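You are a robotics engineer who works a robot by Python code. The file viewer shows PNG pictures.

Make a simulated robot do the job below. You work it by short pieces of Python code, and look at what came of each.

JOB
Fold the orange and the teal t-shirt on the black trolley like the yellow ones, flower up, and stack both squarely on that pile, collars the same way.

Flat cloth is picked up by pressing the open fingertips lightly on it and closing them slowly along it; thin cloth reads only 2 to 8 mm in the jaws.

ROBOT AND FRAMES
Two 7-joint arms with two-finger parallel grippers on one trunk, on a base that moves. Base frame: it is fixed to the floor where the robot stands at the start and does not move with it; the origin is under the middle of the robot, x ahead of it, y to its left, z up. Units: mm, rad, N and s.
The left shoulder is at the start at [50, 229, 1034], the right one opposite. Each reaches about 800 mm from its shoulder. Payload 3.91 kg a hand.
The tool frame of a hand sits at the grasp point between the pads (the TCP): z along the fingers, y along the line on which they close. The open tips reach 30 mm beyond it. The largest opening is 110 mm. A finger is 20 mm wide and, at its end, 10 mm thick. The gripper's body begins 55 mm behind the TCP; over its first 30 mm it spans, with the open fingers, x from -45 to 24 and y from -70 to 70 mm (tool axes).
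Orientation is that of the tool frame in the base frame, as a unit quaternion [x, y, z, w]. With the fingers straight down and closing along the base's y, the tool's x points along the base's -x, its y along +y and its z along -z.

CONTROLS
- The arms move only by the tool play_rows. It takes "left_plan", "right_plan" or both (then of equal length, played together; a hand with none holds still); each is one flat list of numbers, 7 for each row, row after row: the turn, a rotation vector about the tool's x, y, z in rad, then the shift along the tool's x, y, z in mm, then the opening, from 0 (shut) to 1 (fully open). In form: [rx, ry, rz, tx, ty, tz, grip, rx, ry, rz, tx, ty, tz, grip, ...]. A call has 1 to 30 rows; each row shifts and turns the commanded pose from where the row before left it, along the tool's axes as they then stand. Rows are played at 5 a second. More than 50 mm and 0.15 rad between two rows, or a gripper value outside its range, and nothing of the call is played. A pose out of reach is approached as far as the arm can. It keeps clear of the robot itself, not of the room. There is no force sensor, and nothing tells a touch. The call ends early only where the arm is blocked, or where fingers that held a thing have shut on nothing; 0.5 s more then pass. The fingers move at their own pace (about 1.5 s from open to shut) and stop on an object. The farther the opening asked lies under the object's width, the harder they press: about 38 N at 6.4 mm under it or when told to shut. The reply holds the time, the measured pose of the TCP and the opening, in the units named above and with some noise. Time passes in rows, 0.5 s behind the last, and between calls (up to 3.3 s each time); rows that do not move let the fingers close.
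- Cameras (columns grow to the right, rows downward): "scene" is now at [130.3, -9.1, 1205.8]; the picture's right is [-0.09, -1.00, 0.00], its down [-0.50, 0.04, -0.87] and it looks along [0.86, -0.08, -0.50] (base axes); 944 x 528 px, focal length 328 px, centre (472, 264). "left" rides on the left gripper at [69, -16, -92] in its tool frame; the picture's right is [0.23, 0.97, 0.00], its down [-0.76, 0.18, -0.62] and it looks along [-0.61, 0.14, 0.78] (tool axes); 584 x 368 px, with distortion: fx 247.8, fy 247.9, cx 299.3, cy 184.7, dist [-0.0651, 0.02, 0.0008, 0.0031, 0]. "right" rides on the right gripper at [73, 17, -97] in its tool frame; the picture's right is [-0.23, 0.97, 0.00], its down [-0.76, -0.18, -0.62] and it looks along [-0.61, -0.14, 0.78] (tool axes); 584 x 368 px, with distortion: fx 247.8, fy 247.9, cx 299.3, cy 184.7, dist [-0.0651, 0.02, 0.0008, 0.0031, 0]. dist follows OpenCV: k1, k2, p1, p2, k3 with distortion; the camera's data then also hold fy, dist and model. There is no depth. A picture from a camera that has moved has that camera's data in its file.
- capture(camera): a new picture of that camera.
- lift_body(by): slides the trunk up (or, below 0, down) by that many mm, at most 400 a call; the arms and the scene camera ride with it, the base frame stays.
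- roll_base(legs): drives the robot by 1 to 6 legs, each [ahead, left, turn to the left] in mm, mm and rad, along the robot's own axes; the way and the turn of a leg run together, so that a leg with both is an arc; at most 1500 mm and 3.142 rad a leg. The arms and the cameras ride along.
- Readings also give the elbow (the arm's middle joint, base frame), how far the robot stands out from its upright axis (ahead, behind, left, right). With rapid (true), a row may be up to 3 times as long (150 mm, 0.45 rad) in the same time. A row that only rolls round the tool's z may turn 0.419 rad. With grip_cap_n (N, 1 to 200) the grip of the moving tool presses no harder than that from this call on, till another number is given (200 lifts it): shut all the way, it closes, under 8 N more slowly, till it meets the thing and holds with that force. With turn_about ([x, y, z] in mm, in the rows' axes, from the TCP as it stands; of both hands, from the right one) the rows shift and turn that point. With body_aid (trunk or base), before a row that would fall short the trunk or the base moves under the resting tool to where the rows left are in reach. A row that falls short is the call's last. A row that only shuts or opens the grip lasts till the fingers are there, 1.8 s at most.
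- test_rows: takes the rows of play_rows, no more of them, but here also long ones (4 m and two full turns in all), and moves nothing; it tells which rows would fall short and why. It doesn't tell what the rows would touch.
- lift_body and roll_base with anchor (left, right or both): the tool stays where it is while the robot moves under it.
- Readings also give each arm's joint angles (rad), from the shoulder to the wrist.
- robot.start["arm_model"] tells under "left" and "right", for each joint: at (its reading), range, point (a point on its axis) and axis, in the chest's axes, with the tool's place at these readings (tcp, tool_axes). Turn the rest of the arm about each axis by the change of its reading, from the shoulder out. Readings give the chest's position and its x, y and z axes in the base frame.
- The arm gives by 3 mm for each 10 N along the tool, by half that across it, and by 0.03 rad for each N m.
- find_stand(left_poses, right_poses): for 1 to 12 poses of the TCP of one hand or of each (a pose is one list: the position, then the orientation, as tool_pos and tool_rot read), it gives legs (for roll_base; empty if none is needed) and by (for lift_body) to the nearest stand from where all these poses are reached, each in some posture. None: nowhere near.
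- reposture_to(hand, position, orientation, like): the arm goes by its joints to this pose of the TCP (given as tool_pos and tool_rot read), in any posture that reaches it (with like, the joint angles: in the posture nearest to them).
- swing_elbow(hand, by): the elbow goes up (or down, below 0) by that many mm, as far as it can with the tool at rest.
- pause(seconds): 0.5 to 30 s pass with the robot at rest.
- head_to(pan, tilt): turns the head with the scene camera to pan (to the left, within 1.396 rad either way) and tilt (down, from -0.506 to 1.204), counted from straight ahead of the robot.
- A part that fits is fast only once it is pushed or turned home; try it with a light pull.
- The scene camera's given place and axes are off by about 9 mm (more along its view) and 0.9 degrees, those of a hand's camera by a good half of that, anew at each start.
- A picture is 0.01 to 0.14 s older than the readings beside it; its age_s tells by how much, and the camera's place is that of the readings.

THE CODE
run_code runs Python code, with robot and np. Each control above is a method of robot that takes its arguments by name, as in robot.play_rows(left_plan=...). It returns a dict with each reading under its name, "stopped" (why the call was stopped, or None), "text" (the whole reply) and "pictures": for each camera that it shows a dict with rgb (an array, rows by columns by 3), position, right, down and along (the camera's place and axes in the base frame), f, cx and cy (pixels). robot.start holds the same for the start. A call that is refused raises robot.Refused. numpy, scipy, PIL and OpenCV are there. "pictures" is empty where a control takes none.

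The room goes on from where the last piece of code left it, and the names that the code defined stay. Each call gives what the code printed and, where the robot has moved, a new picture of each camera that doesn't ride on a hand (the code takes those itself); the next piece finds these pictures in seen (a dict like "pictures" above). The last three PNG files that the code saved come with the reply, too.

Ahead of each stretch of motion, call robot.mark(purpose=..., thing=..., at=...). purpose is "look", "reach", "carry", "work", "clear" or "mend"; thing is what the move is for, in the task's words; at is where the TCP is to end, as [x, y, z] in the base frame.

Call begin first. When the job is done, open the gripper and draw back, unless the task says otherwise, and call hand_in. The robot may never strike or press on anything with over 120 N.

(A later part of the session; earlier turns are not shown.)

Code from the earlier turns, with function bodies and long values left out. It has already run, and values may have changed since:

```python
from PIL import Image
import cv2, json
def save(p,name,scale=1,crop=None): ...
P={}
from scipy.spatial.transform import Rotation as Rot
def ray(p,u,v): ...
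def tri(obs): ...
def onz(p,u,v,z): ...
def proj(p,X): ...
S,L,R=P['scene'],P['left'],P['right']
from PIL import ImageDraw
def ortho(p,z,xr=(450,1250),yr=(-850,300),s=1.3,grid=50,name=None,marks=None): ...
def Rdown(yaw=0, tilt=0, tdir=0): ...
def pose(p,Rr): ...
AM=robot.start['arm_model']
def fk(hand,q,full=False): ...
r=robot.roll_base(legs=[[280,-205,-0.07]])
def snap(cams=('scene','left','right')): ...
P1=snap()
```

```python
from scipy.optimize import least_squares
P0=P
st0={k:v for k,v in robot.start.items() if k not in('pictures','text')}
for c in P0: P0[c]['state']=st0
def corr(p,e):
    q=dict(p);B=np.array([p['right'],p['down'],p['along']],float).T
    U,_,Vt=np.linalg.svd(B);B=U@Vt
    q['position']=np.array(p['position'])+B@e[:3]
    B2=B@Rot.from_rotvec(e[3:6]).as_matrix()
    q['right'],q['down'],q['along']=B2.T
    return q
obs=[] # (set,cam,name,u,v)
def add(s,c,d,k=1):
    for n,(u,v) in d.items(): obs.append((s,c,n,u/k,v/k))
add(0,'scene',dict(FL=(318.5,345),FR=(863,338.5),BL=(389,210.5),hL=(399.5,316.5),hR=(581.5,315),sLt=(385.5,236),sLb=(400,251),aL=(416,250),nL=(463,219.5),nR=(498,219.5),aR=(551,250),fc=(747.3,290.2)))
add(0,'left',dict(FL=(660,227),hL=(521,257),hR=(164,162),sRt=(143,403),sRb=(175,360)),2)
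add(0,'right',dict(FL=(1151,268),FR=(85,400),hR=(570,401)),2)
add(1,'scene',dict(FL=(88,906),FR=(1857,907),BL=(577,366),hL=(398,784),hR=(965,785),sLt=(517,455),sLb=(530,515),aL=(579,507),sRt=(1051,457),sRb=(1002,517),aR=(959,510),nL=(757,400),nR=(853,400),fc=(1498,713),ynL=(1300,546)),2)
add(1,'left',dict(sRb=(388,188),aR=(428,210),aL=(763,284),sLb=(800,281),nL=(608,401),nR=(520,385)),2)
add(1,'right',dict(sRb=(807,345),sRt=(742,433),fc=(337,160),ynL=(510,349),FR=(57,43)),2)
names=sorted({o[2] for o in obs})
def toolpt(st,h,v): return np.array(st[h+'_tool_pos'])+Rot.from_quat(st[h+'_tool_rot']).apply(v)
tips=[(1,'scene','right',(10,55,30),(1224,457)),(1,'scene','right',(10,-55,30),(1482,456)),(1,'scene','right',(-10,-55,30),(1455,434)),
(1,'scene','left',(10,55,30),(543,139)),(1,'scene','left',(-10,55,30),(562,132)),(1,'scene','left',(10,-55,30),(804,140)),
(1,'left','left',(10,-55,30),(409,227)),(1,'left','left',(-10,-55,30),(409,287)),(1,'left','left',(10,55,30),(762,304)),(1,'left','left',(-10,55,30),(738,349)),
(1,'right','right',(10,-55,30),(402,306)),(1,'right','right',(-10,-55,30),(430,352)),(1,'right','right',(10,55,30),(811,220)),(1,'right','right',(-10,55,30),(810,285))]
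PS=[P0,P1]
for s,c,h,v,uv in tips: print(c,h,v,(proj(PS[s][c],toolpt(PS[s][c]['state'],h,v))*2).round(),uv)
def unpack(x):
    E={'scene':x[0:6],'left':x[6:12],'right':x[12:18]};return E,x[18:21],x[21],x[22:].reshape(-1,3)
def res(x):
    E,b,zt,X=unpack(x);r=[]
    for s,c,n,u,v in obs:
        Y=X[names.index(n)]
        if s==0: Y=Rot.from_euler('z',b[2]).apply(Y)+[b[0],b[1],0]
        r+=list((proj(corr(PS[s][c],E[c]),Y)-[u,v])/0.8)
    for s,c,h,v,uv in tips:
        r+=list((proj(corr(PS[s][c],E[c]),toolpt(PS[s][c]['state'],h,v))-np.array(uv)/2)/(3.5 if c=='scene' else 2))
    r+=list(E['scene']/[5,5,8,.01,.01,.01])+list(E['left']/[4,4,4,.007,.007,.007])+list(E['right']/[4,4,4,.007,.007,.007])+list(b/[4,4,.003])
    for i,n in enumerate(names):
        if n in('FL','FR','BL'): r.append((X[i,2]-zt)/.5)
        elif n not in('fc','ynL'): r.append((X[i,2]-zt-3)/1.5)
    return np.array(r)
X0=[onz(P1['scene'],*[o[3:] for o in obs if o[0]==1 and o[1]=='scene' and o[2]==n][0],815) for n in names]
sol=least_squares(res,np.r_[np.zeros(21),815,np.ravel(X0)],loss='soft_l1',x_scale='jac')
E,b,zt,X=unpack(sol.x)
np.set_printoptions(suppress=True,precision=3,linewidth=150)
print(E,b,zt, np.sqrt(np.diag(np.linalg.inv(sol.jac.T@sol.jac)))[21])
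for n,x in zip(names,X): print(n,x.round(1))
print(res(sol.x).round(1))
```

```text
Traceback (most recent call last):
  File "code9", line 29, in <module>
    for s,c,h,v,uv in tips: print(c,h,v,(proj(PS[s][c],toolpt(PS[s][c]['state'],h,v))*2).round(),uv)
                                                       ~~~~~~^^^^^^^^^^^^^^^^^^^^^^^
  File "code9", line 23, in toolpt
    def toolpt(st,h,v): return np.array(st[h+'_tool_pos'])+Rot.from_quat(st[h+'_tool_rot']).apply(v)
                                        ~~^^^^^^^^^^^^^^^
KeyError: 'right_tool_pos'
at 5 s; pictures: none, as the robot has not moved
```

```python
print(P1['scene']['state'])
ST={'left_tool_pos':[735.7,-137.1,1142.7],'left_tool_rot':[0.034,0.999,-0.003,0.002],'right_tool_pos':[629.1,-424.9,1038.0],'right_tool_rot':[0.037,0.999,0.003,0.0],
'left_joint angles':[2.52,0.291,-2.149,1.23,-0.67,1.709,-2.41],'right_joint angles':[2.238,0.81,-1.733,1.923,-1.026,1.712,-2.018],'left_width':109.8,'right_width':109.8,
'chest position':[266.2,-219.2,1034.4],'chest axes':[[0.9977,-0.0679,0.0002],[0.0679,0.9977,-0.0001],[-0.0002,0.0001,1.0]]}
for c in P1: P1[c]['state']=dict(ST)
for s,c,h,v,uv in tips: print(c,h,v,(proj(PS[s][c],toolpt(PS[s][c]['state'],h,v))*2).round(),uv)
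def unpack(x):
    E={'scene':x[0:6],'left':x[6:12],'right':x[12:18]};return E,x[18:21],x[21],x[22:].reshape(-1,3)
def res(x):
    E,b,zt,X=unpack(x);r=[]
    for s,c,n,u,v in obs:
        Y=X[names.index(n)]
        if s==0: Y=Rot.from_euler('z',b[2]).apply(Y)+[b[0],b[1],0]
        r+=list((proj(corr(PS[s][c],E[c]),Y)-[u,v])/0.8)
    for s,c,h,v,uv in tips:
        r+=list((proj(corr(PS[s][c],E[c]),toolpt(PS[s][c]['state'],h,v))-np.array(uv)/2)/(3.5 if c=='scene' else 2))
    r+=list(E['scene']/[5,5,8,.01,.01,.01])+list(E['left']/[4,4,4,.007,.007,.007])+list(E['right']/[4,4,4,.007,.007,.007])+list(b/[4,4,.003])
    for i,n in enumerate(names):
        if n in('FL','FR','BL'): r.append((X[i,2]-zt)/.5)
        elif n not in('fc','ynL'): r.append((X[i,2]-zt-3)/1.5)
    return np.array(r)
X0=[onz(P1['scene'],*[o[3:] for o in obs if o[0]==1 and o[1]=='scene' and o[2]==n][0],815) for n in names]
sol=least_squares(res,np.r_[np.zeros(21),815,np.ravel(X0)],loss='soft_l1',x_scale='jac')
E,b,zt,X=unpack(sol.x)
np.set_printoptions(suppress=True,precision=3,linewidth=150)
print(E,b,zt, np.sqrt(np.diag(np.linalg.inv(sol.jac.T@sol.jac)))[21])
for n,x in zip(names,X): print(n,x.round(1))
print(res(sol.x).round(1))
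```

```text
{'stopped': None, 'taken': ''}
scene right (10, 55, 30) [1216.  487.] (1224, 457)
scene right (10, -55, 30) [1455.  489.] (1482, 456)
scene right (-10, -55, 30) [1431.  464.] (1455, 434)
scene left (10, 55, 30) [574. 192.] (543, 139)
scene left (-10, 55, 30) [592. 181.] (562, 132)
scene left (10, -55, 30) [814. 190.] (804, 140)
left left (10, -55, 30) [398. 219.] (409, 227)
left left (-10, -55, 30) [398. 286.] (409, 287)
left left (10, 55, 30) [793. 302.] (762, 304)
left left (-10, 55, 30) [763. 357.] (738, 349)
right right (10, -55, 30) [416. 308.] (402, 306)
right right (-10, -55, 30) [444. 360.] (430, 352)
right right (10, 55, 30) [793. 228.] (811, 220)
right right (-10, 55, 30) [793. 292.] (810, 285)
{'scene': array([ 1.004, 10.957, 17.768, -0.005,  0.005, -0.002]), 'left': array([  1.78 ,   2.479, -16.309,  -0.001,   0.008,   0.001]), 'right': array([ 0.615, -0.383, 10.629, -0.004, -0.001, -0.016])} [ 0.21   1.093 -0.   ] 799.9932293136835 2.3950252146349738
BL [1157.7  159.6  800. ]
FL [557.8 198.2 799.9]
FR [ 493.2 -712.9  800. ]
aL [873.3  58.9 802.9]
aR [ 848.9 -276.9  802.2]
fc [ 595.6 -572.9  836.3]
hL [613.9  73.9 803.4]
hR [ 591.2 -257.3  802.4]
nL [1056.9  -70.1  802.9]
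nR [1049.3 -176.5  802.9]
sLb [863.9  96.6 803.6]
sLt [959.6 146.5 803.5]
sRb [ 834.3 -312.6  803.4]
sRt [ 921.1 -374.8  804.1]
ynL [ 753.1 -532.5  829.9]
[ 1.4 -0.3  0.6 -0.2  0.3 -0.   0.2  0.5  0.1  0.2 -0.8 -0.1  0.3  1.2 -0.1 -0.3 -0.5  0.1  0.1 -0.1 -0.9 -0.8 -0.2 -0.  -0.2  2.2  0.2  0.2 -0.7
 -0.3  1.4  0.2  0.4 -0.2  0.2 -0.5 -1.   0.4  0.4 -0.1 -0.3  0.2 -0.5  0.4 -0.2 -0.1 -0.  -0.1 -0.2 -0.4  0.5  0.3  0.5  0.1  0.2  0.1  0.6  0.5
 -0.6  0.2 -0.1 -0.3 -0.2 -0.4 -0.1 -0.1  0.6  0.1 -0.2 -0.2 -0.8  0.3 -0.5 -0.6  0.2 -0.   1.1  0.5 -0.5 -0.4 -0.  -0.1 -0.2 -0.1 -0.2  0.1  0.5
  0.1 -0.2 -0.1  0.3  0.   0.4 -0.1 -0.3  0.5 -0.3  0.   0.1 -0.1  0.3 -0.4 -0.4 -0.3  0.2  0.   0.1 -0.1  0.2 -0.7  0.   0.3 -0.  -1.5  0.3  1.
 -0.1 -0.2 -0.5  0.9  0.2  2.2  2.2 -0.5  0.5 -0.2  0.4  0.6 -4.1 -0.1  1.1  0.2  0.2 -0.1  2.7 -0.5 -0.1 -2.2  0.1  0.3 -0.1 -0.  -0.2  0.  -0.
 -0.6  0.2 -0.4 -0.1 -0.1  0.4  0.3  0.3  0.7]
at 5 s; pictures: none, as the robot has not moved
```

```python
ZT=800.0
TH=-0.0708;TO=np.array([266.3,-220.0,ZT]);RT=Rot.from_euler('z',TH)
def T2B(p):
    p=np.asarray(p,float);return p@RT.as_matrix().T+TO
def B2T(p):
    p=np.asarray(p,float);return (p-TO)@RT.as_matrix()
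def snap(cams=('scene','left','right')):
    out={}
    for c in cams:
        p=robot.capture(camera=c)['pictures'][c];q=corr(p,E[c]);q['raw']=p;q['state']=dict(ST);out[c]=q
    return out
def orthoT(p,h=0,ur=(230,890),vr=(-520,470),s=1.6,grid=50,name=None,marks=None,gam=1.0):
    H=int((ur[1]-ur[0])*s);W=int((vr[1]-vr[0])*s)
    xs=ur[1]-(np.arange(H)+.5)/s; ys=vr[1]-(np.arange(W)+.5)/s
    X=T2B(np.stack(list(np.meshgrid(xs,ys,indexing='ij'))+[np.full((H,W),float(h))],-1))
    uv=proj(p,X).astype(np.float32)
    d=X-np.array(p['position']); zz=d@np.array(p['along'])
    uv[zz/np.linalg.norm(d,axis=-1)<0.42]=-100
    im=cv2.remap(p['rgb'],uv[...,0]-.5,uv[...,1]-.5,cv2.INTER_CUBIC)
    if gam!=1: im=(255*(im/255.)**gam).astype(np.uint8)
    im=Image.fromarray(im);dr=ImageDraw.Draw(im,'RGBA')
    if grid:
        for x in range(int(np.ceil(ur[0]/grid))*grid,ur[1],grid):
            r=(ur[1]-x)*s;dr.line([(0,r),(W,r)],fill=(255,255,255,50));dr.text((2,r-14),str(x),fill=(255,255,0,255),font_size=13)
        for y in range(int(np.ceil(vr[0]/grid))*grid,vr[1],grid):
            c=(vr[1]-y)*s;dr.line([(c,0),(c,H)],fill=(255,255,255,50));dr.text((c+2,2),str(y),fill=(0,255,255,255),font_size=13)
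    for m in (marks or []):
        r=(ur[1]-m[0])*s;c=(vr[1]-m[1])*s;dr.ellipse([c-4,r-4,c+4,r+4],outline=(255,0,255,255),width=2)
    if name: im.save(name)
    return im
def onT(p,u,v,h=0,k=1): return B2T(onz(p,u/k,v/k,ZT+h)).round(1)
def triT(o,k=1):
    X,e=tri([(p,u/k,v/k) for p,u,v in o]);return B2T(X).round(1),e
C1={c:corr(P1[c],E[c]) for c in P1}
for n,x in zip(names,X): print(n,B2T(x).round(1))
orthoT(C1['scene'],3,name='o.png')
a=orthoT(C1['scene'],33,ur=(260,580),vr=(-480,-200),s=3);b=orthoT(C1['right'],33,ur=(260,580),vr=(-480,-200),s=3)
Image.fromarray(np.hstack([np.array(a),np.array(b)])).save('p.png')
```

```text
BL [862.4 441.7  -0. ]
FL [261.2 437.8  -0.1]
FR [ 261.2 -475.6    0. ]
aL [585.8 321.1   2.9]
aR [585.2 -15.5   2.2]
fc [ 353.4 -328.8   36.3]
hL [325.9 317.8   3.4]
hR [326.8 -14.2   2.4]
nL [778.  205.4   2.9]
nR [778.   98.8   2.9]
sLb [573.7 358.    3.6]
sLt [665.6 414.6   3.5]
sRb [573.1 -52.2   3.4]
sRt [ 664.1 -108.1    4.1]
ynL [ 507.6 -277.3   29.9]
at 5 s; pictures: o.png, p.png
```

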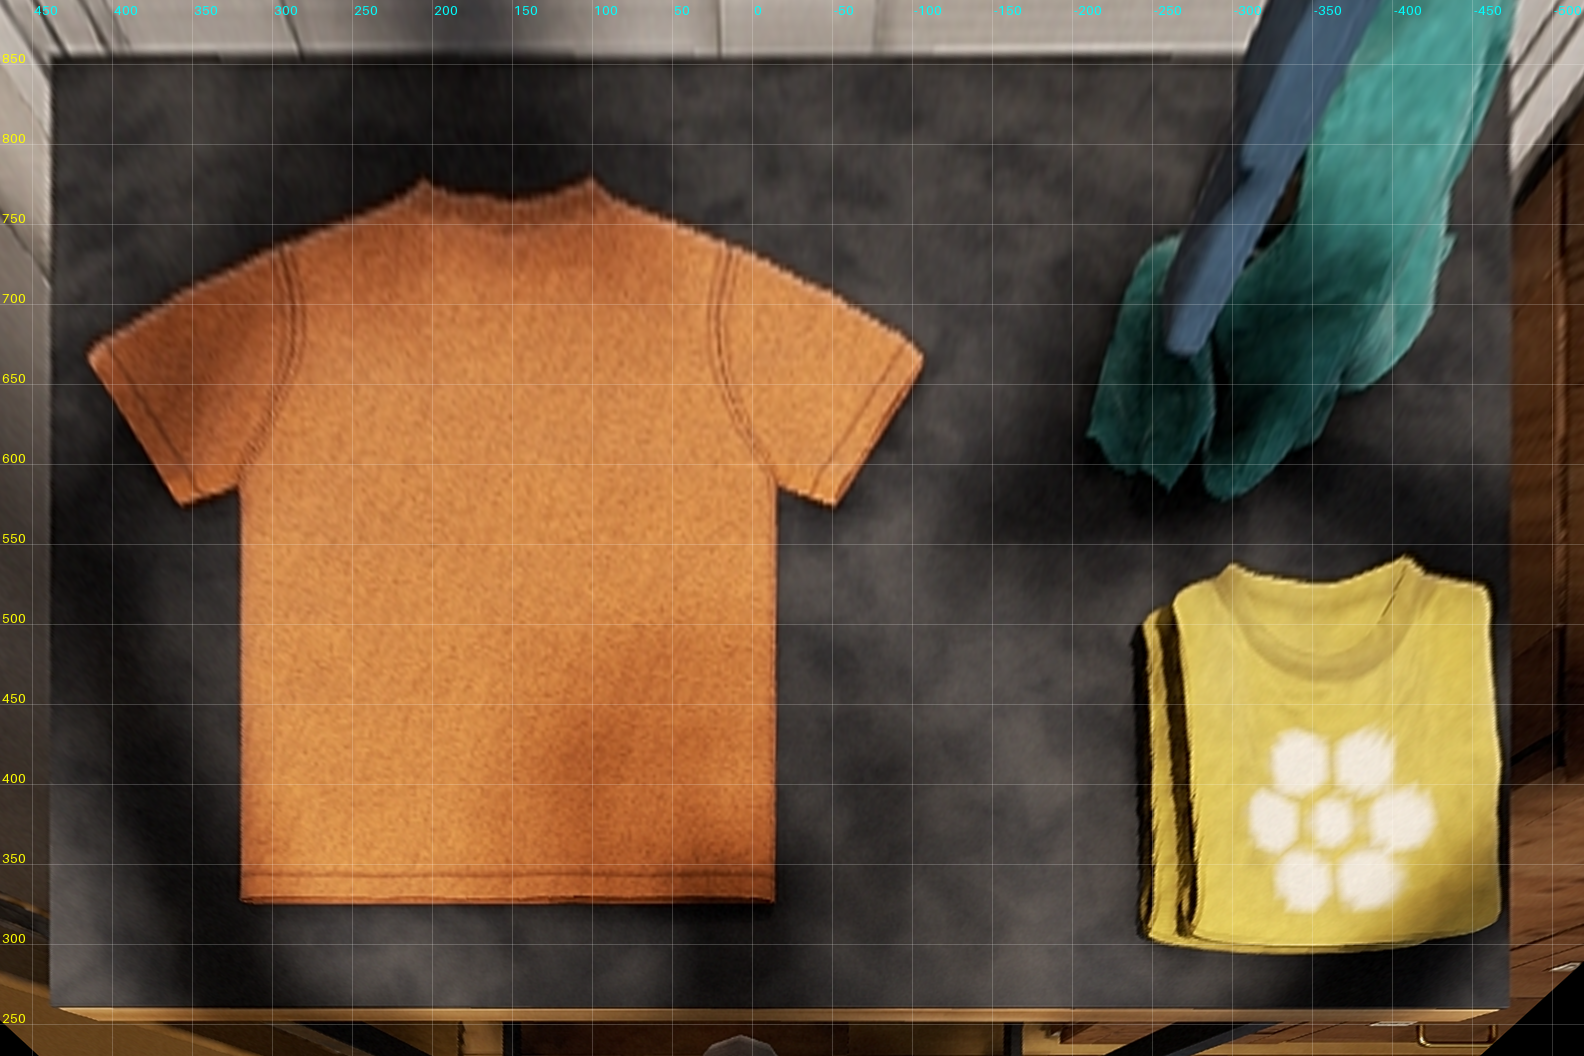

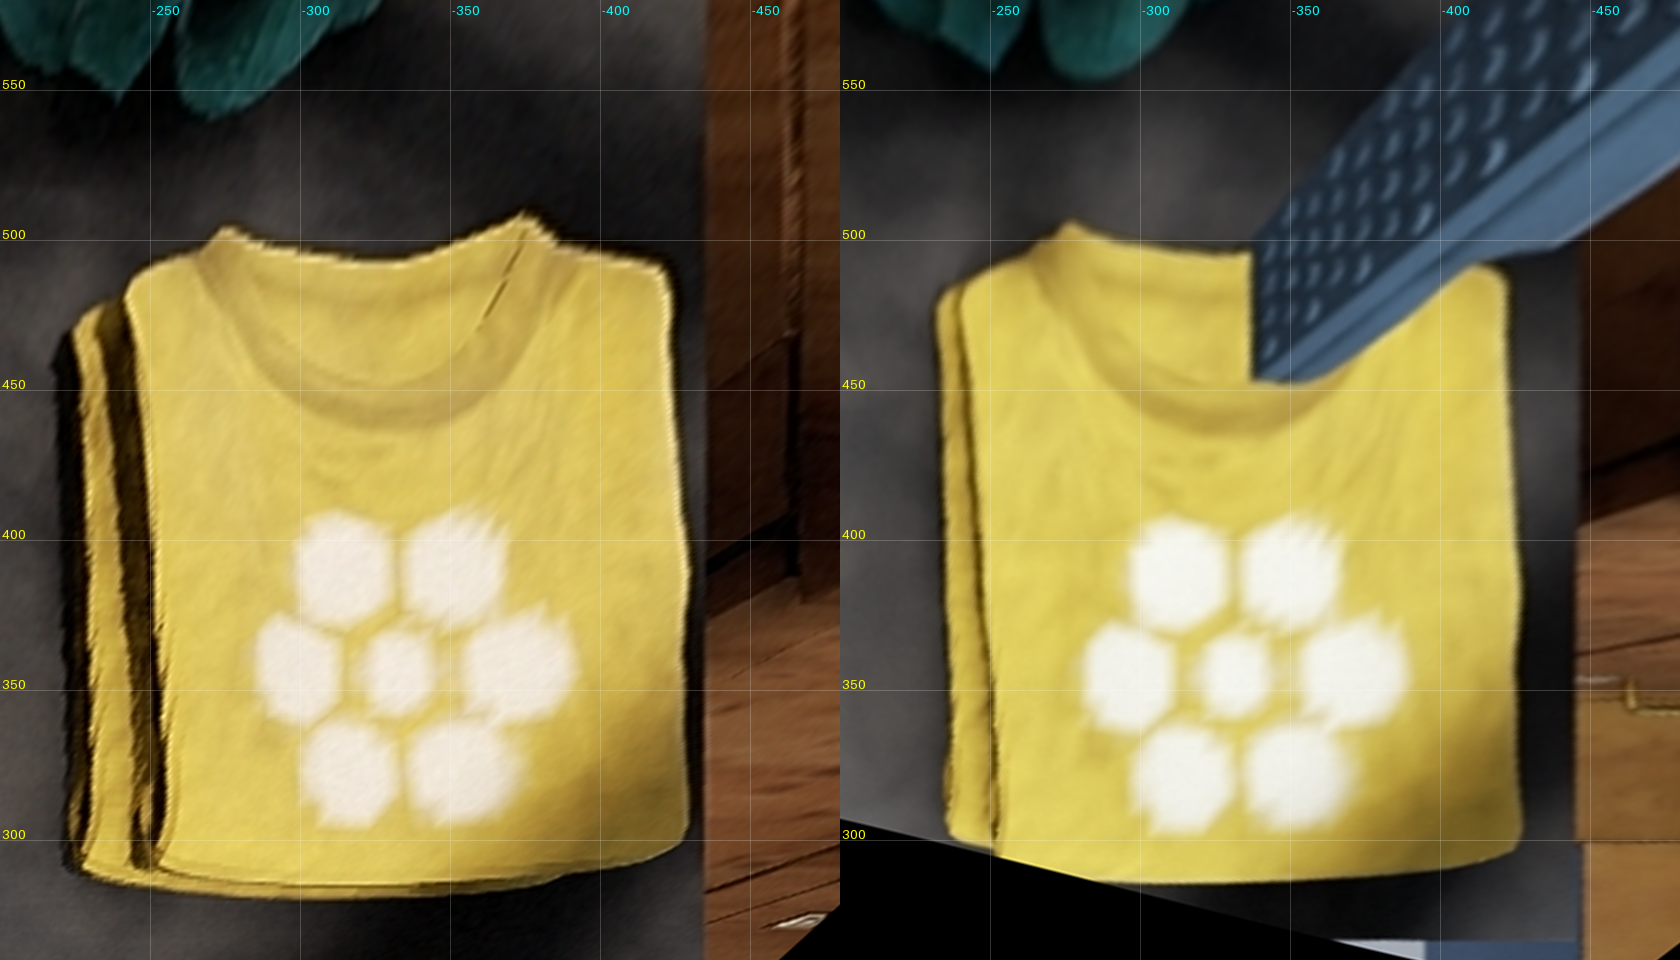

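```python
from scipy.spatial.transform import Slerp
CMD={h:[np.array(ST[h+'_tool_pos'],float),Rot.from_quat(ST[h+'_tool_rot']),1.0] for h in('left','right')}
def RTool(yaw=0,tilt=0,roll=0):
    # trolley axes: yaw about vertical; tilt leans the fingers toward the yawed 'ahead' (about the closing axis); roll leans them to the yawed left
    return RT*Rot.from_euler('z',yaw)*Rot.from_euler('y',-tilt)*Rot.from_euler('x',roll)*Rot.from_quat([0,1,0,0])
def W(tip,Rr,g): # waypoint by the fingertips' middle in trolley axes
    return [T2B(tip)-Rr.apply([0,0,30]),Rr,g]
def tipT(h,meas=True):
    p,Rr=(np.array(ST[h+'_tool_pos']),Rot.from_quat(ST[h+'_tool_rot'])) if meas else CMD[h][:2]
    return B2T(p+Rr.apply([0,0,30]))
def upd(r,resync=False):
    for k,v in r.items():
        if k not in('pictures','text'): ST[k]=v
    if resync:
        for h in CMD: CMD[h][0]=np.array(ST[h+'_tool_pos'],float);CMD[h][1]=Rot.from_quat(ST[h+'_tool_rot'])
def dense(start,wps,smooth=True):
    pts=[start]+list(wps);out=[]
    for a,b in zip(pts[:-1],pts[1:]):
        sl=Slerp([0,1],Rot.concatenate([a[1],b[1]]))
        for t in np.linspace(0,1,40,endpoint=False): out.append([a[0]+(b[0]-a[0])*t,sl(t),a[2]+(b[2]-a[2])*t])
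    out.append(pts[-1])
    if smooth and len(wps)>1:
        Pp=np.array([o[0] for o in out]);Q=Pp.copy();n=len(Pp)
        for i in range(n):
            k=min(smooth if smooth>1 else 12,i,n-1-i);Q[i]=Pp[i-k:i+k+1].mean(0)
        out=[[q,o[1],o[2]] for q,o in zip(Q,out)]
    return out
def plan(L=None,R=None,v=40,w=0.12,n=None,smooth=True,ease=True,start=None):
    D={h:dense((start or CMD)[h],x,smooth) for h,x in(('left',L),('right',R)) if x}
    same=len({len(d) for d in D.values()})==1
    cs={h:np.array([max(np.linalg.norm(b[0]-a[0])/v,(a[1].inv()*b[1]).magnitude()/w,abs(b[2]-a[2])/0.15,1e-6) for a,b in zip(d[:-1],d[1:])]) for h,d in D.items()}
    if same:
        m=np.max(list(cs.values()),0);cs={h:m for h in cs}
    tot=max(c.sum() for c in cs.values())
    N=n or int(np.ceil(tot+(1.5 if ease else 0)))
    vel=np.ones(N)
    if ease and N>=4: vel[0]=vel[-1]=0.4;vel[1]=vel[-2]=0.85
    s=np.cumsum(vel)/vel.sum();out={}
    for h,d in D.items():
        c=np.r_[0,np.cumsum(cs[h])];c/=c[-1];idx=np.interp(s,c,np.arange(len(d)));seq=[]
        for x in idx:
            i=min(int(x),len(d)-2);t=x-i;a,b=d[i],d[i+1]
            seq.append([a[0]+(b[0]-a[0])*t,a[1]*Rot.from_rotvec((a[1].inv()*b[1]).as_rotvec()*t),a[2]+(b[2]-a[2])*t])
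        out[h]=seq
    return out
def cat(*ps):
    hs={h for p in ps for h in p};out={h:[] for h in hs}
    for p in ps:
        n=len(next(iter(p.values())))
        for h in hs: out[h]+=p[h] if h in p else [out[h][-1] if out[h] else CMD[h]]*n
    return out
def endof(p): return {h:(p[h][-1] if h in p else CMD[h]) for h in CMD}
def rows(start,seq):
    o=[];a=start
    for b in seq:
        o+=list((a[1].inv()*b[1]).as_rotvec())+list(a[1].inv().apply(b[0]-a[0]))+[min(1,max(0,b[2]))];a=b
    return [float(x) for x in o]
def test(p):
    return robot.test_rows(**{h+'_plan':rows(CMD[h],s) for h,s in p.items()})['text']
def show():
    for h in CMD:
        e=np.array(ST[h+'_tool_pos'])-CMD[h][0];er=(CMD[h][1].inv()*Rot.from_quat(ST[h+'_tool_rot'])).magnitude()
        print(h,'tip',tipT(h).round(1),'err',(e@RT.as_matrix()).round(1),round(er,3),'w',ST[h+'_width'],'q',ST[h+'_joint angles'],'elb',B2T(ST[h+'_elbow']).round())
    print('t',ST['time_s'],'chest',B2T(ST['chest position']).round(1),'stopped',ST.get('stopped'))
def play(p,quiet=False,**kw):
    N=len(next(iter(p.values())))
    for i in range(0,N,30):
        r=robot.play_rows(**{h+'_plan':rows(CMD[h],s[i:i+30]) for h,s in p.items()},**kw)
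        for h,s in p.items(): CMD[h]=list(s[i:i+30][-1])
        upd(r)
        if r['stopped']:
            print(r['text']);show();raise RuntimeError('stopped: '+str(r['stopped']))
    if not quiet: show()
    return r
def mark(purpose,thing,p,h=None):
    h=h or next(iter(p));robot.mark(purpose=purpose,thing=thing,at=[float(x) for x in p[h][-1][0].round()])
p=plan(R=[W([235,-300,210],RTool(0,-0.3),1.0)])
print(test(p))
mark('look','the base beside the trolley legs',p)
r=play(p)
print(r['text'])
C=snap(['right','scene']);save(C['right'],'r.png',2)
```

```text
every row is in reach
left tip [462.8 115.2 312.6] err [ 0.3 -0.5 -0.1] 0.0 w 109.8 q [2.52, 0.291, -2.149, 1.232, -0.67, 1.709, -2.41] elb [234. 303. 474.]
right tip [ 235.3 -299.8  209.5] err [ 0.3  0.  -0.5] 0.008 w 109.8 q [2.66, 1.258, -2.077, 2.175, -0.74, 2.009, -2.136] elb [ 113. -517.  329.]
t 6.9 chest [  0.4   0.8 234.5] stopped None
time_s: 6.9
left_tool_pos: [736.0, -137.6, 1142.6]
left_tool_rot: [0.034, 0.999, -0.003, 0.002]
left_width: 109.8
left_joint angles: [2.52, 0.291, -2.149, 1.232, -0.67, 1.709, -2.41]
left_elbow: [521.0, 66.1, 1273.9]
right_tool_pos: [488.6, -536.5, 1038.2]
right_tool_rot: [0.034, 0.988, 0.009, -0.149]
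right_width: 109.8
right_joint angles: [2.66, 1.258, -2.077, 2.175, -0.74, 2.009, -2.136]
right_elbow: [342.0, -744.0, 1128.9]
right joints allow a turn about the tool's z of: [5.236, -0.873]
trunk travel left (down, up): [-254.0, 249.0]
robot x, y, heading: [266.7, -221.4, -0.067]
stands out: [510.0, 300.0, 380.0, 590.0]
chest position: [266.8, -219.2, 1034.5]
chest axes: [[0.9977, -0.0679, -0.0001], [0.0679, 0.9977, 0.0001], [0.0001, -0.0001, 1.0]]
head pan, tilt: [-0.002, 0.702]
at 7 s; pictures: scene, r.png
```

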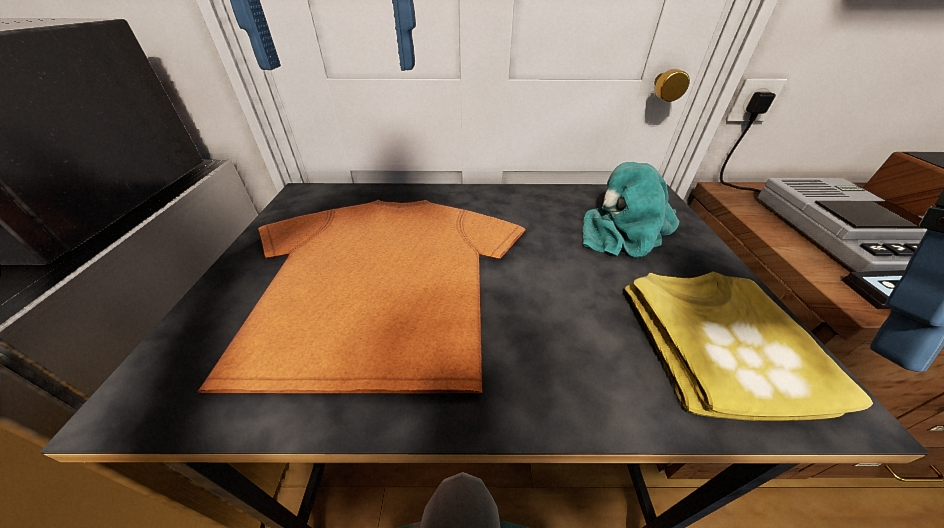

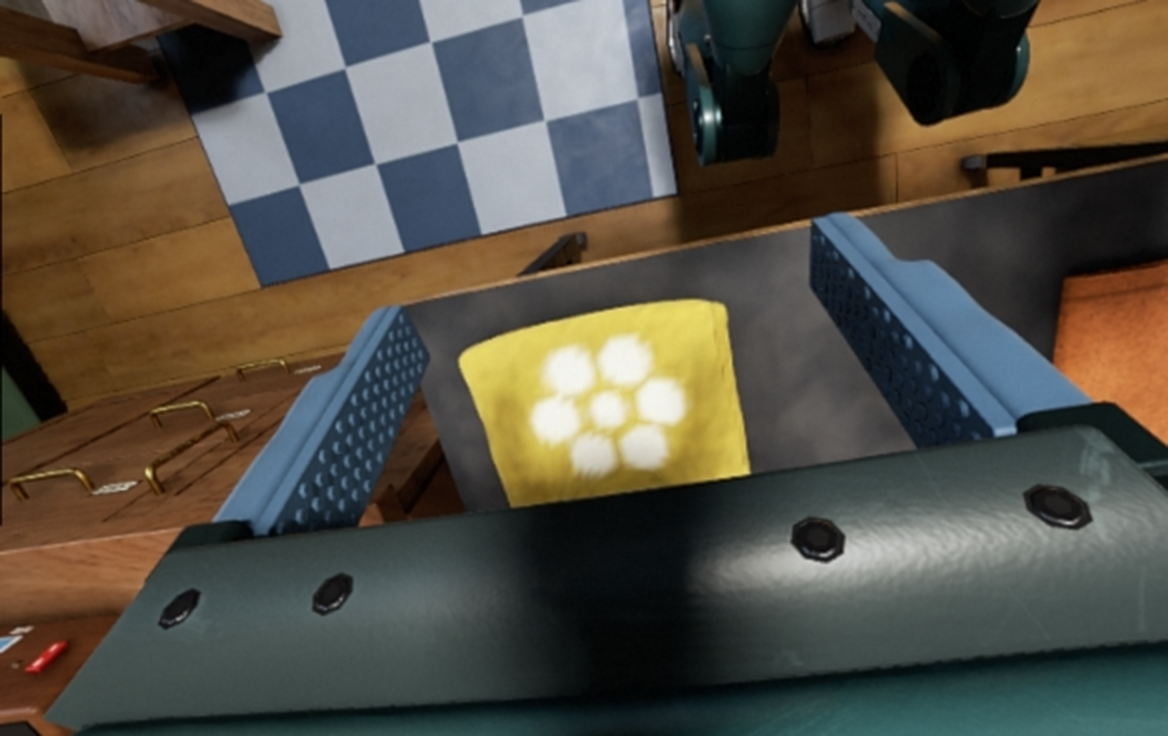

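```python
Rr=C['right']
for z in [0,200,300,400,450,500,550,600]:
    print(z,[onT(Rr,u,v,z-800,2)[:2] for u,v in [(735,160),(690,130),(780,130),(930,123),(1028,70),(820,43),(672,60)]])
print('wheels',onT(Rr,575,240,-780,2),onT(Rr,972,168,-780,2))
print(triT([(Rr,607,408),(C1['scene'],1498,713)],2))
save(C['scene'],'s.png',10,(570,150,700,270))
save(C1['left'],'l.png',8,(0,50,130,190))
```

```text
0 [array([223. , -72.1]), array([ 145.9, -156.4]), array([182.5,  25.3]), array([226.7, 325.4]), array([165. , 509.6]), array([ 38.3, 115.7]), array([   8.9, -172.8])]
200 [array([ 220.2, -109.5]), array([ 156.6, -179.1]), array([186.8, -29.2]), array([223.2, 218.4]), array([172.4, 370.4]), array([67.8, 45.4]), array([  43.6, -192.6])]
300 [array([ 218.8, -128.2]), array([ 162. , -190.4]), array([188.9, -56.4]), array([221.5, 164.8]), array([176. , 300.7]), array([82.6, 10.3]), array([  60.9, -202.5])]
400 [array([ 217.4, -146.9]), array([ 167.3, -201.7]), array([191.1, -83.6]), array([219.8, 111.3]), array([179.7, 231.1]), array([ 97.4, -24.9]), array([  78.3, -212.4])]
450 [array([ 216.7, -156.3]), array([ 170. , -207.4]), array([192.1, -97.2]), array([218.9,  84.6]), array([181.5, 196.3]), array([104.7, -42.5]), array([  86.9, -217.3])]
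500 [array([ 216. , -165.7]), array([ 172.6, -213.1]), array([ 193.2, -110.9]), array([218.1,  57.8]), array([183.4, 161.4]), array([112.1, -60. ]), array([  95.6, -222.2])]
550 [array([ 215.3, -175. ]), array([ 175.3, -218.7]), array([ 194.3, -124.5]), array([217.2,  31.1]), array([185.2, 126.6]), array([119.5, -77.6]), array([ 104.3, -227.2])]
600 [array([ 214.6, -184.4]), array([ 178. , -224.4]), array([ 195.3, -138.1]), array([216.3,   4.3]), array([187.1,  91.8]), array([126.9, -95.2]), array([ 113. , -232.1])]
wheels [ 318.6 -439.6 -780. ] [ 329.1  399.9 -780. ]
(array([ 354.3, -331.1,   33.4]), [1.0, 1.0])
at 7 s; pictures: s.png, l.png
```

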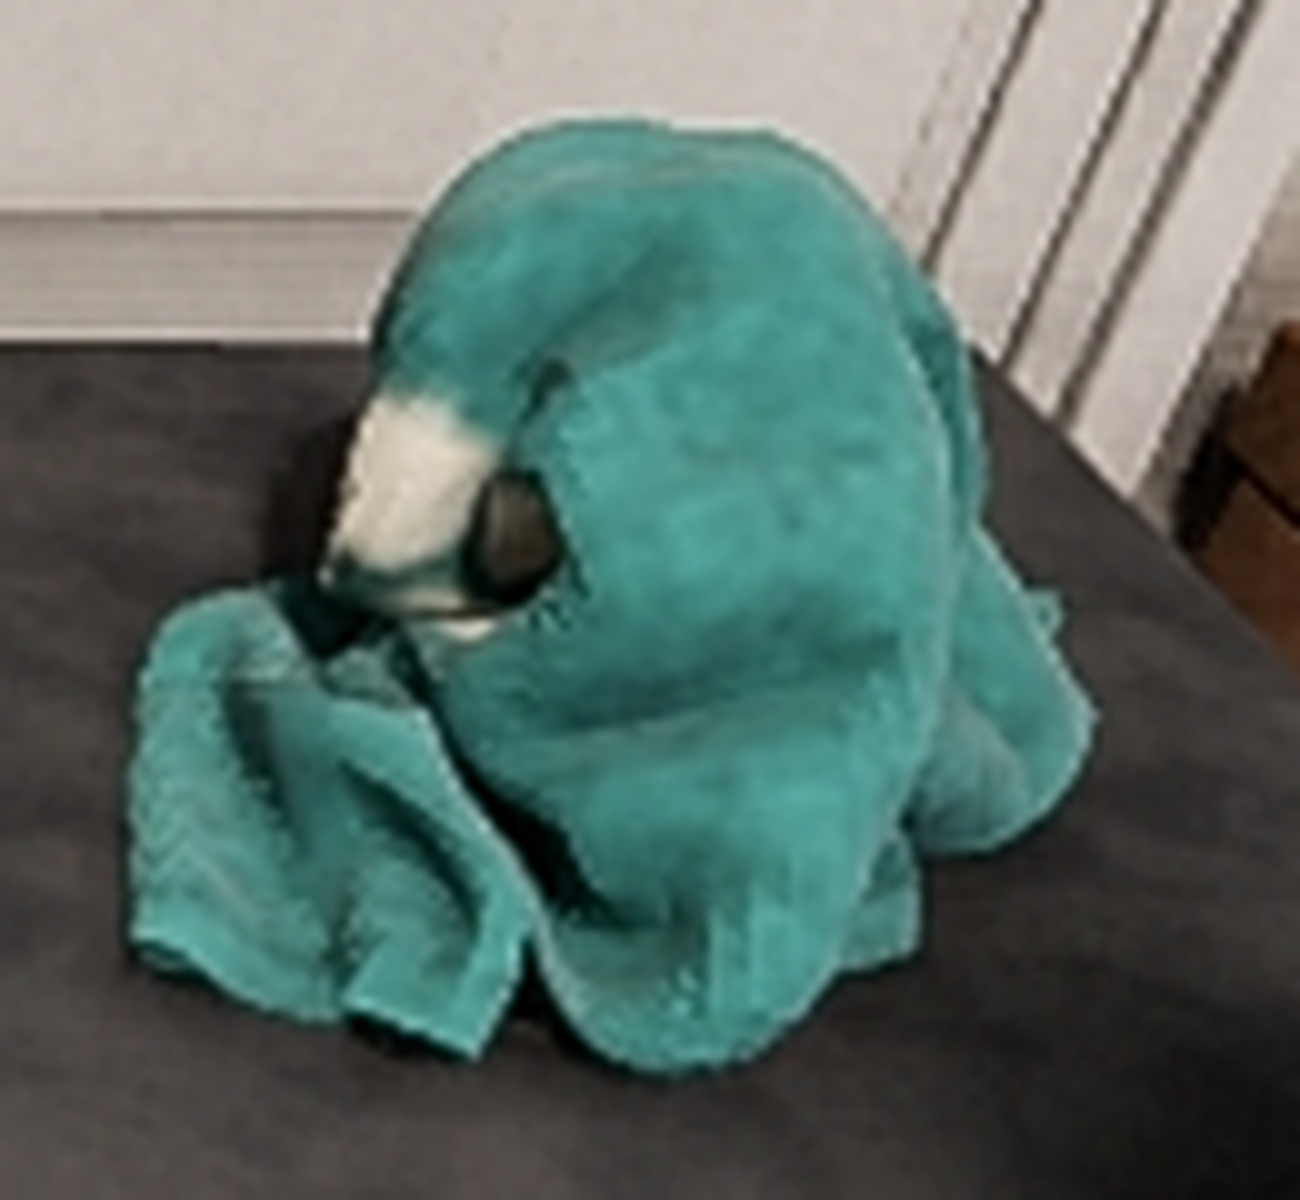

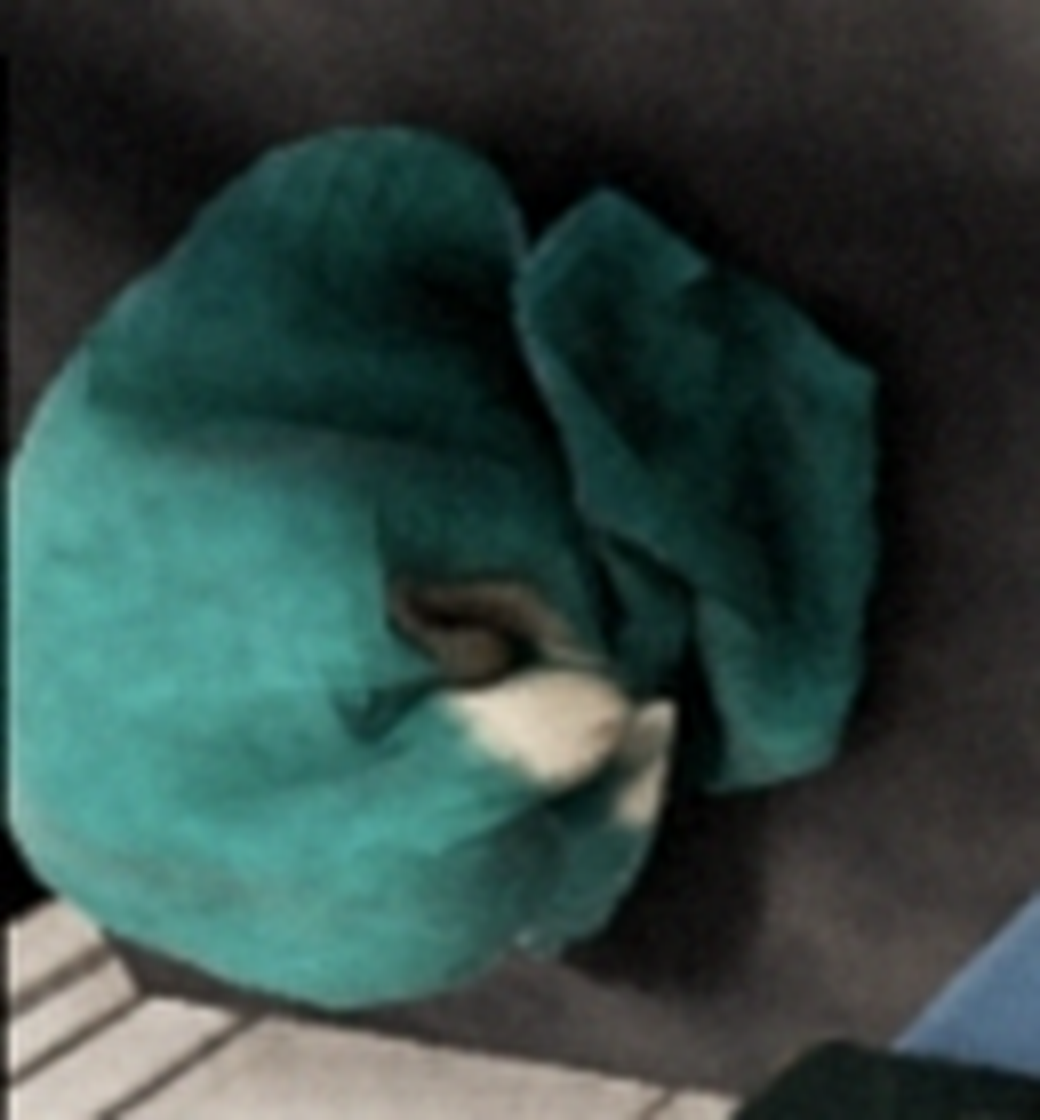

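```python
C0={c:corr(P0[c],E[c]) for c in P0}
print('mw top back',triT([(C0['scene'],315,100),(C1['scene'],125,20)]))
print('mw bot back',triT([(C0['scene'],333,196),(C1['scene'],202.5,159)]))
print('mw bot front',triT([(C0['scene'],276,248),(C1['scene'],48.5,264)]))
print('fridge',triT([(C0['scene'],262,292),(C0['left'],371,191)]), triT([(C0['scene'],345,193),(C1['scene'],230,161)]))
def Wd(tip,Rr,g,off): return W(np.array(tip)-np.array([off[0],off[1],0]),Rr,g)
def testw(L=None,R=None):
    p={}
    if L:p['left']=L
    if R:p['right']=R
    return test(p)
off=(55,152)
# left fold: left hand sleeve, right hand hem
for yawR,tiltR in [(0.7,0.6),(0.5,0.5),(0,0),(0.7,0.3)]:
    RL=RTool(0.3,0.35);RR=RTool(yawR,tiltR)
    Ls=[Wd(t,RL,.4,off) for t in [(635,365,80),(635,365,0),(635,310,90),(635,240,115),(635,170,90),(635,115,8)]]
    Rs=[Wd(t,RR,.4,off) for t in [(345,300,80),(345,300,0),(345,275,40),(345,240,55),(345,205,40),(345,180,8)]]
    print(yawR,tiltR,testw(Ls,Rs))
```

```text
mw top back (array([824.1, 588.4, 319.8]), [0.9, 0.9])
mw bot back (array([848.6, 606.2,  59. ]), [5.5, 5.5])
mw bot front (array([486.1, 600.5,  62.2]), [0.2, 0.2])
fridge (array([400.4, 598.7,   9.2]), [2.5, 2.5]) (array([900. , 585.6,  42.1]), [3.7, 3.7])
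0.7 0.6 every row is in reach
0.5 0.5 right hand would fall short: row 1, 2, 3, 4, 5, 6 (row 1: the arm would meet the robot's body; short by 61.0 mm and 0.122 rad; another posture of the arm reaches the last pose; with body_aid the robot looks for a place from which the rows are in reach)
0 0 every row is in reach
0.7 0.3 every row is in reach
at 7 s; pictures: scene
```

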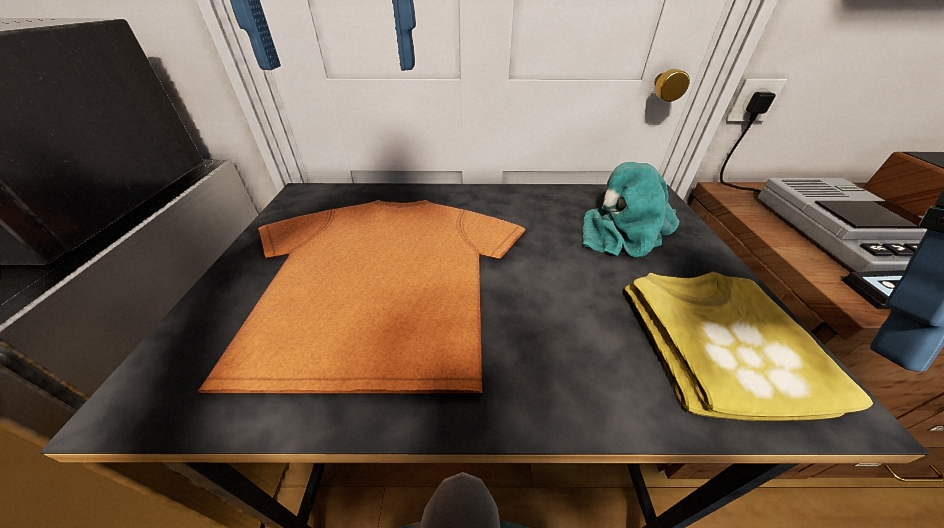

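```python
print(testw([W((450,0,100),RTool(),.4)],[W((450,0,100),RTool(),.4)]))
def chestT(): return np.array(ST['chest position'],float),Rot.from_matrix(np.array(ST['chest axes']).T)
def body(fn,**kw):
    c0,R0=chestT();r=fn(**kw);upd(r);c1,R1=chestT()
    if not kw.get('anchor'):
        D=R1*R0.inv()
        for h in CMD: CMD[h]=[c1+D.apply(CMD[h][0]-c0),D*CMD[h][1],CMD[h][2]]
    show();print(ST['robot x, y, heading']);return r
robot.mark(purpose='reach',thing='orange t-shirt, left sleeve and hem corner',at=[float(x) for x in T2B((640,360,100)).round()])
r=body(robot.roll_base,legs=[[48,152,0]])
CA=snap()
orthoT(CA['scene'],3,name='o.png')
```

```text
left hand would fall short: row 1 (row 1: the arm would meet the other arm; short by 40.0 mm and 0.0 rad; another posture of the arm reaches the last pose; with body_aid the robot looks for a place from which the rows are in reach)
right hand would fall short: row 1 (row 1: the arm would meet the other arm; short by 61.0 mm and 0.052 rad; another posture of the arm reaches the last pose; with body_aid the robot looks for a place from which the rows are in reach)
left tip [510.7 265.1 312.6] err [ 0.6 -0.4 -0.2] 0.002 w 109.8 q [2.52, 0.291, -2.149, 1.232, -0.67, 1.709, -2.41] elb [282. 454. 474.]
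right tip [ 282.2 -150.3  209.3] err [ 0.3 -0.6 -0.8] 0.005 w 109.8 q [2.656, 1.26, -2.073, 2.175, -0.742, 2.011, -2.135] elb [ 159. -368.  329.]
t 8.9 chest [ 47.8 151.3 234.5] stopped None
[324.6, -71.9, -0.07]
at 9 s; pictures: scene, o.png
```

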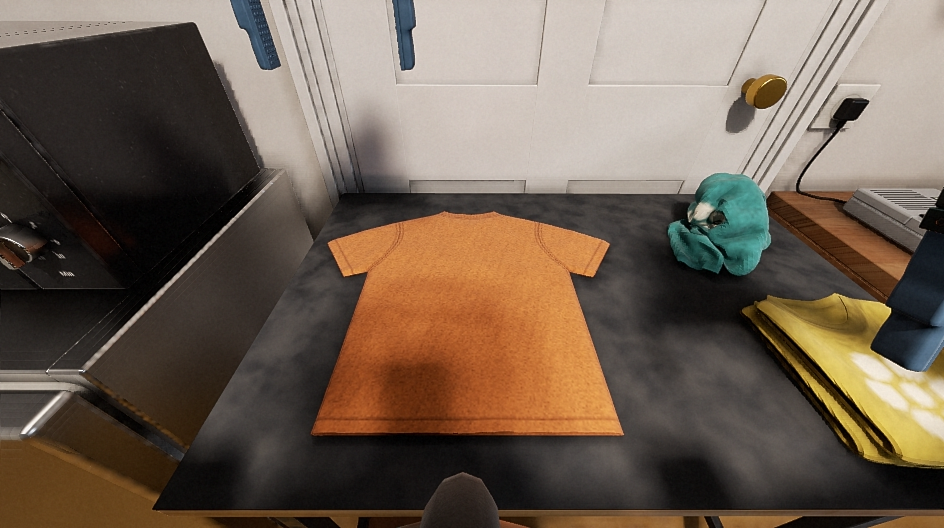

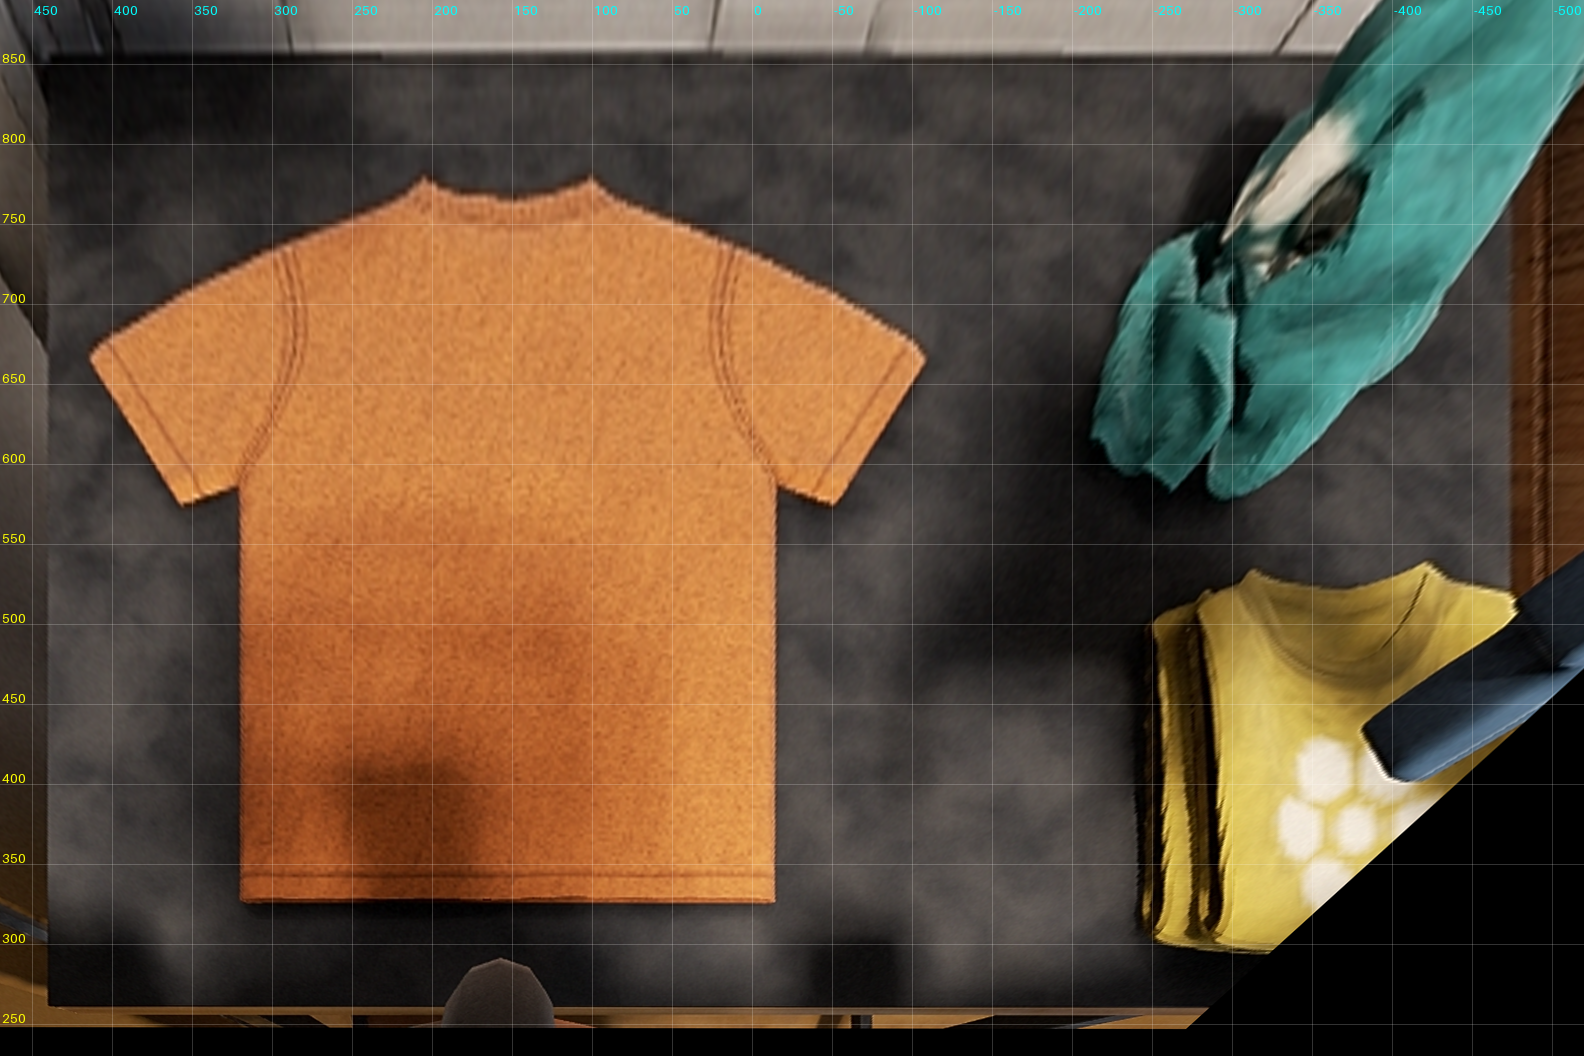

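```python
R0=RTool()
G=lambda mm: mm/110.
p=plan(L=[W((620,350,150),R0,G(70)),W((659,385,40),R0,G(36))],R=[W((343,230,130),R0,G(60)),W((343,300,40),R0,G(32))])
print(test(p))
mark('reach','orange t-shirt, left sleeve and hem corner',p,'left')
play(p)
C=snap();save(C['left'],'l.png',2);save(C['right'],'r.png',2)
a=orthoT(C['left'],3,ur=(560,760),vr=(270,470),s=4);b=orthoT(C['right'],3,ur=(250,450),vr=(200,400),s=4)
Image.fromarray(np.hstack([np.array(a),np.array(b)])).save('p.png')
```

```text
every row is in reach
left tip [659.4 384.1  39.6] err [ 0.5 -0.9 -0.4] 0.006 w 35.7 q [1.859, 0.396, -2.149, 0.932, -1.073, 1.381, -2.738] elb [381. 485. 307.]
right tip [343.3 301.1  41.8] err [0.5 1.  1.8] 0.007 w 32.3 q [2.236, -0.316, -1.991, 1.614, -0.843, 1.016, -1.569] elb [331.  36. 407.]
t 12.4 chest [ 48.  151.7 234.9] stopped None
at 12 s; pictures: scene, l.png, r.png, p.png
```

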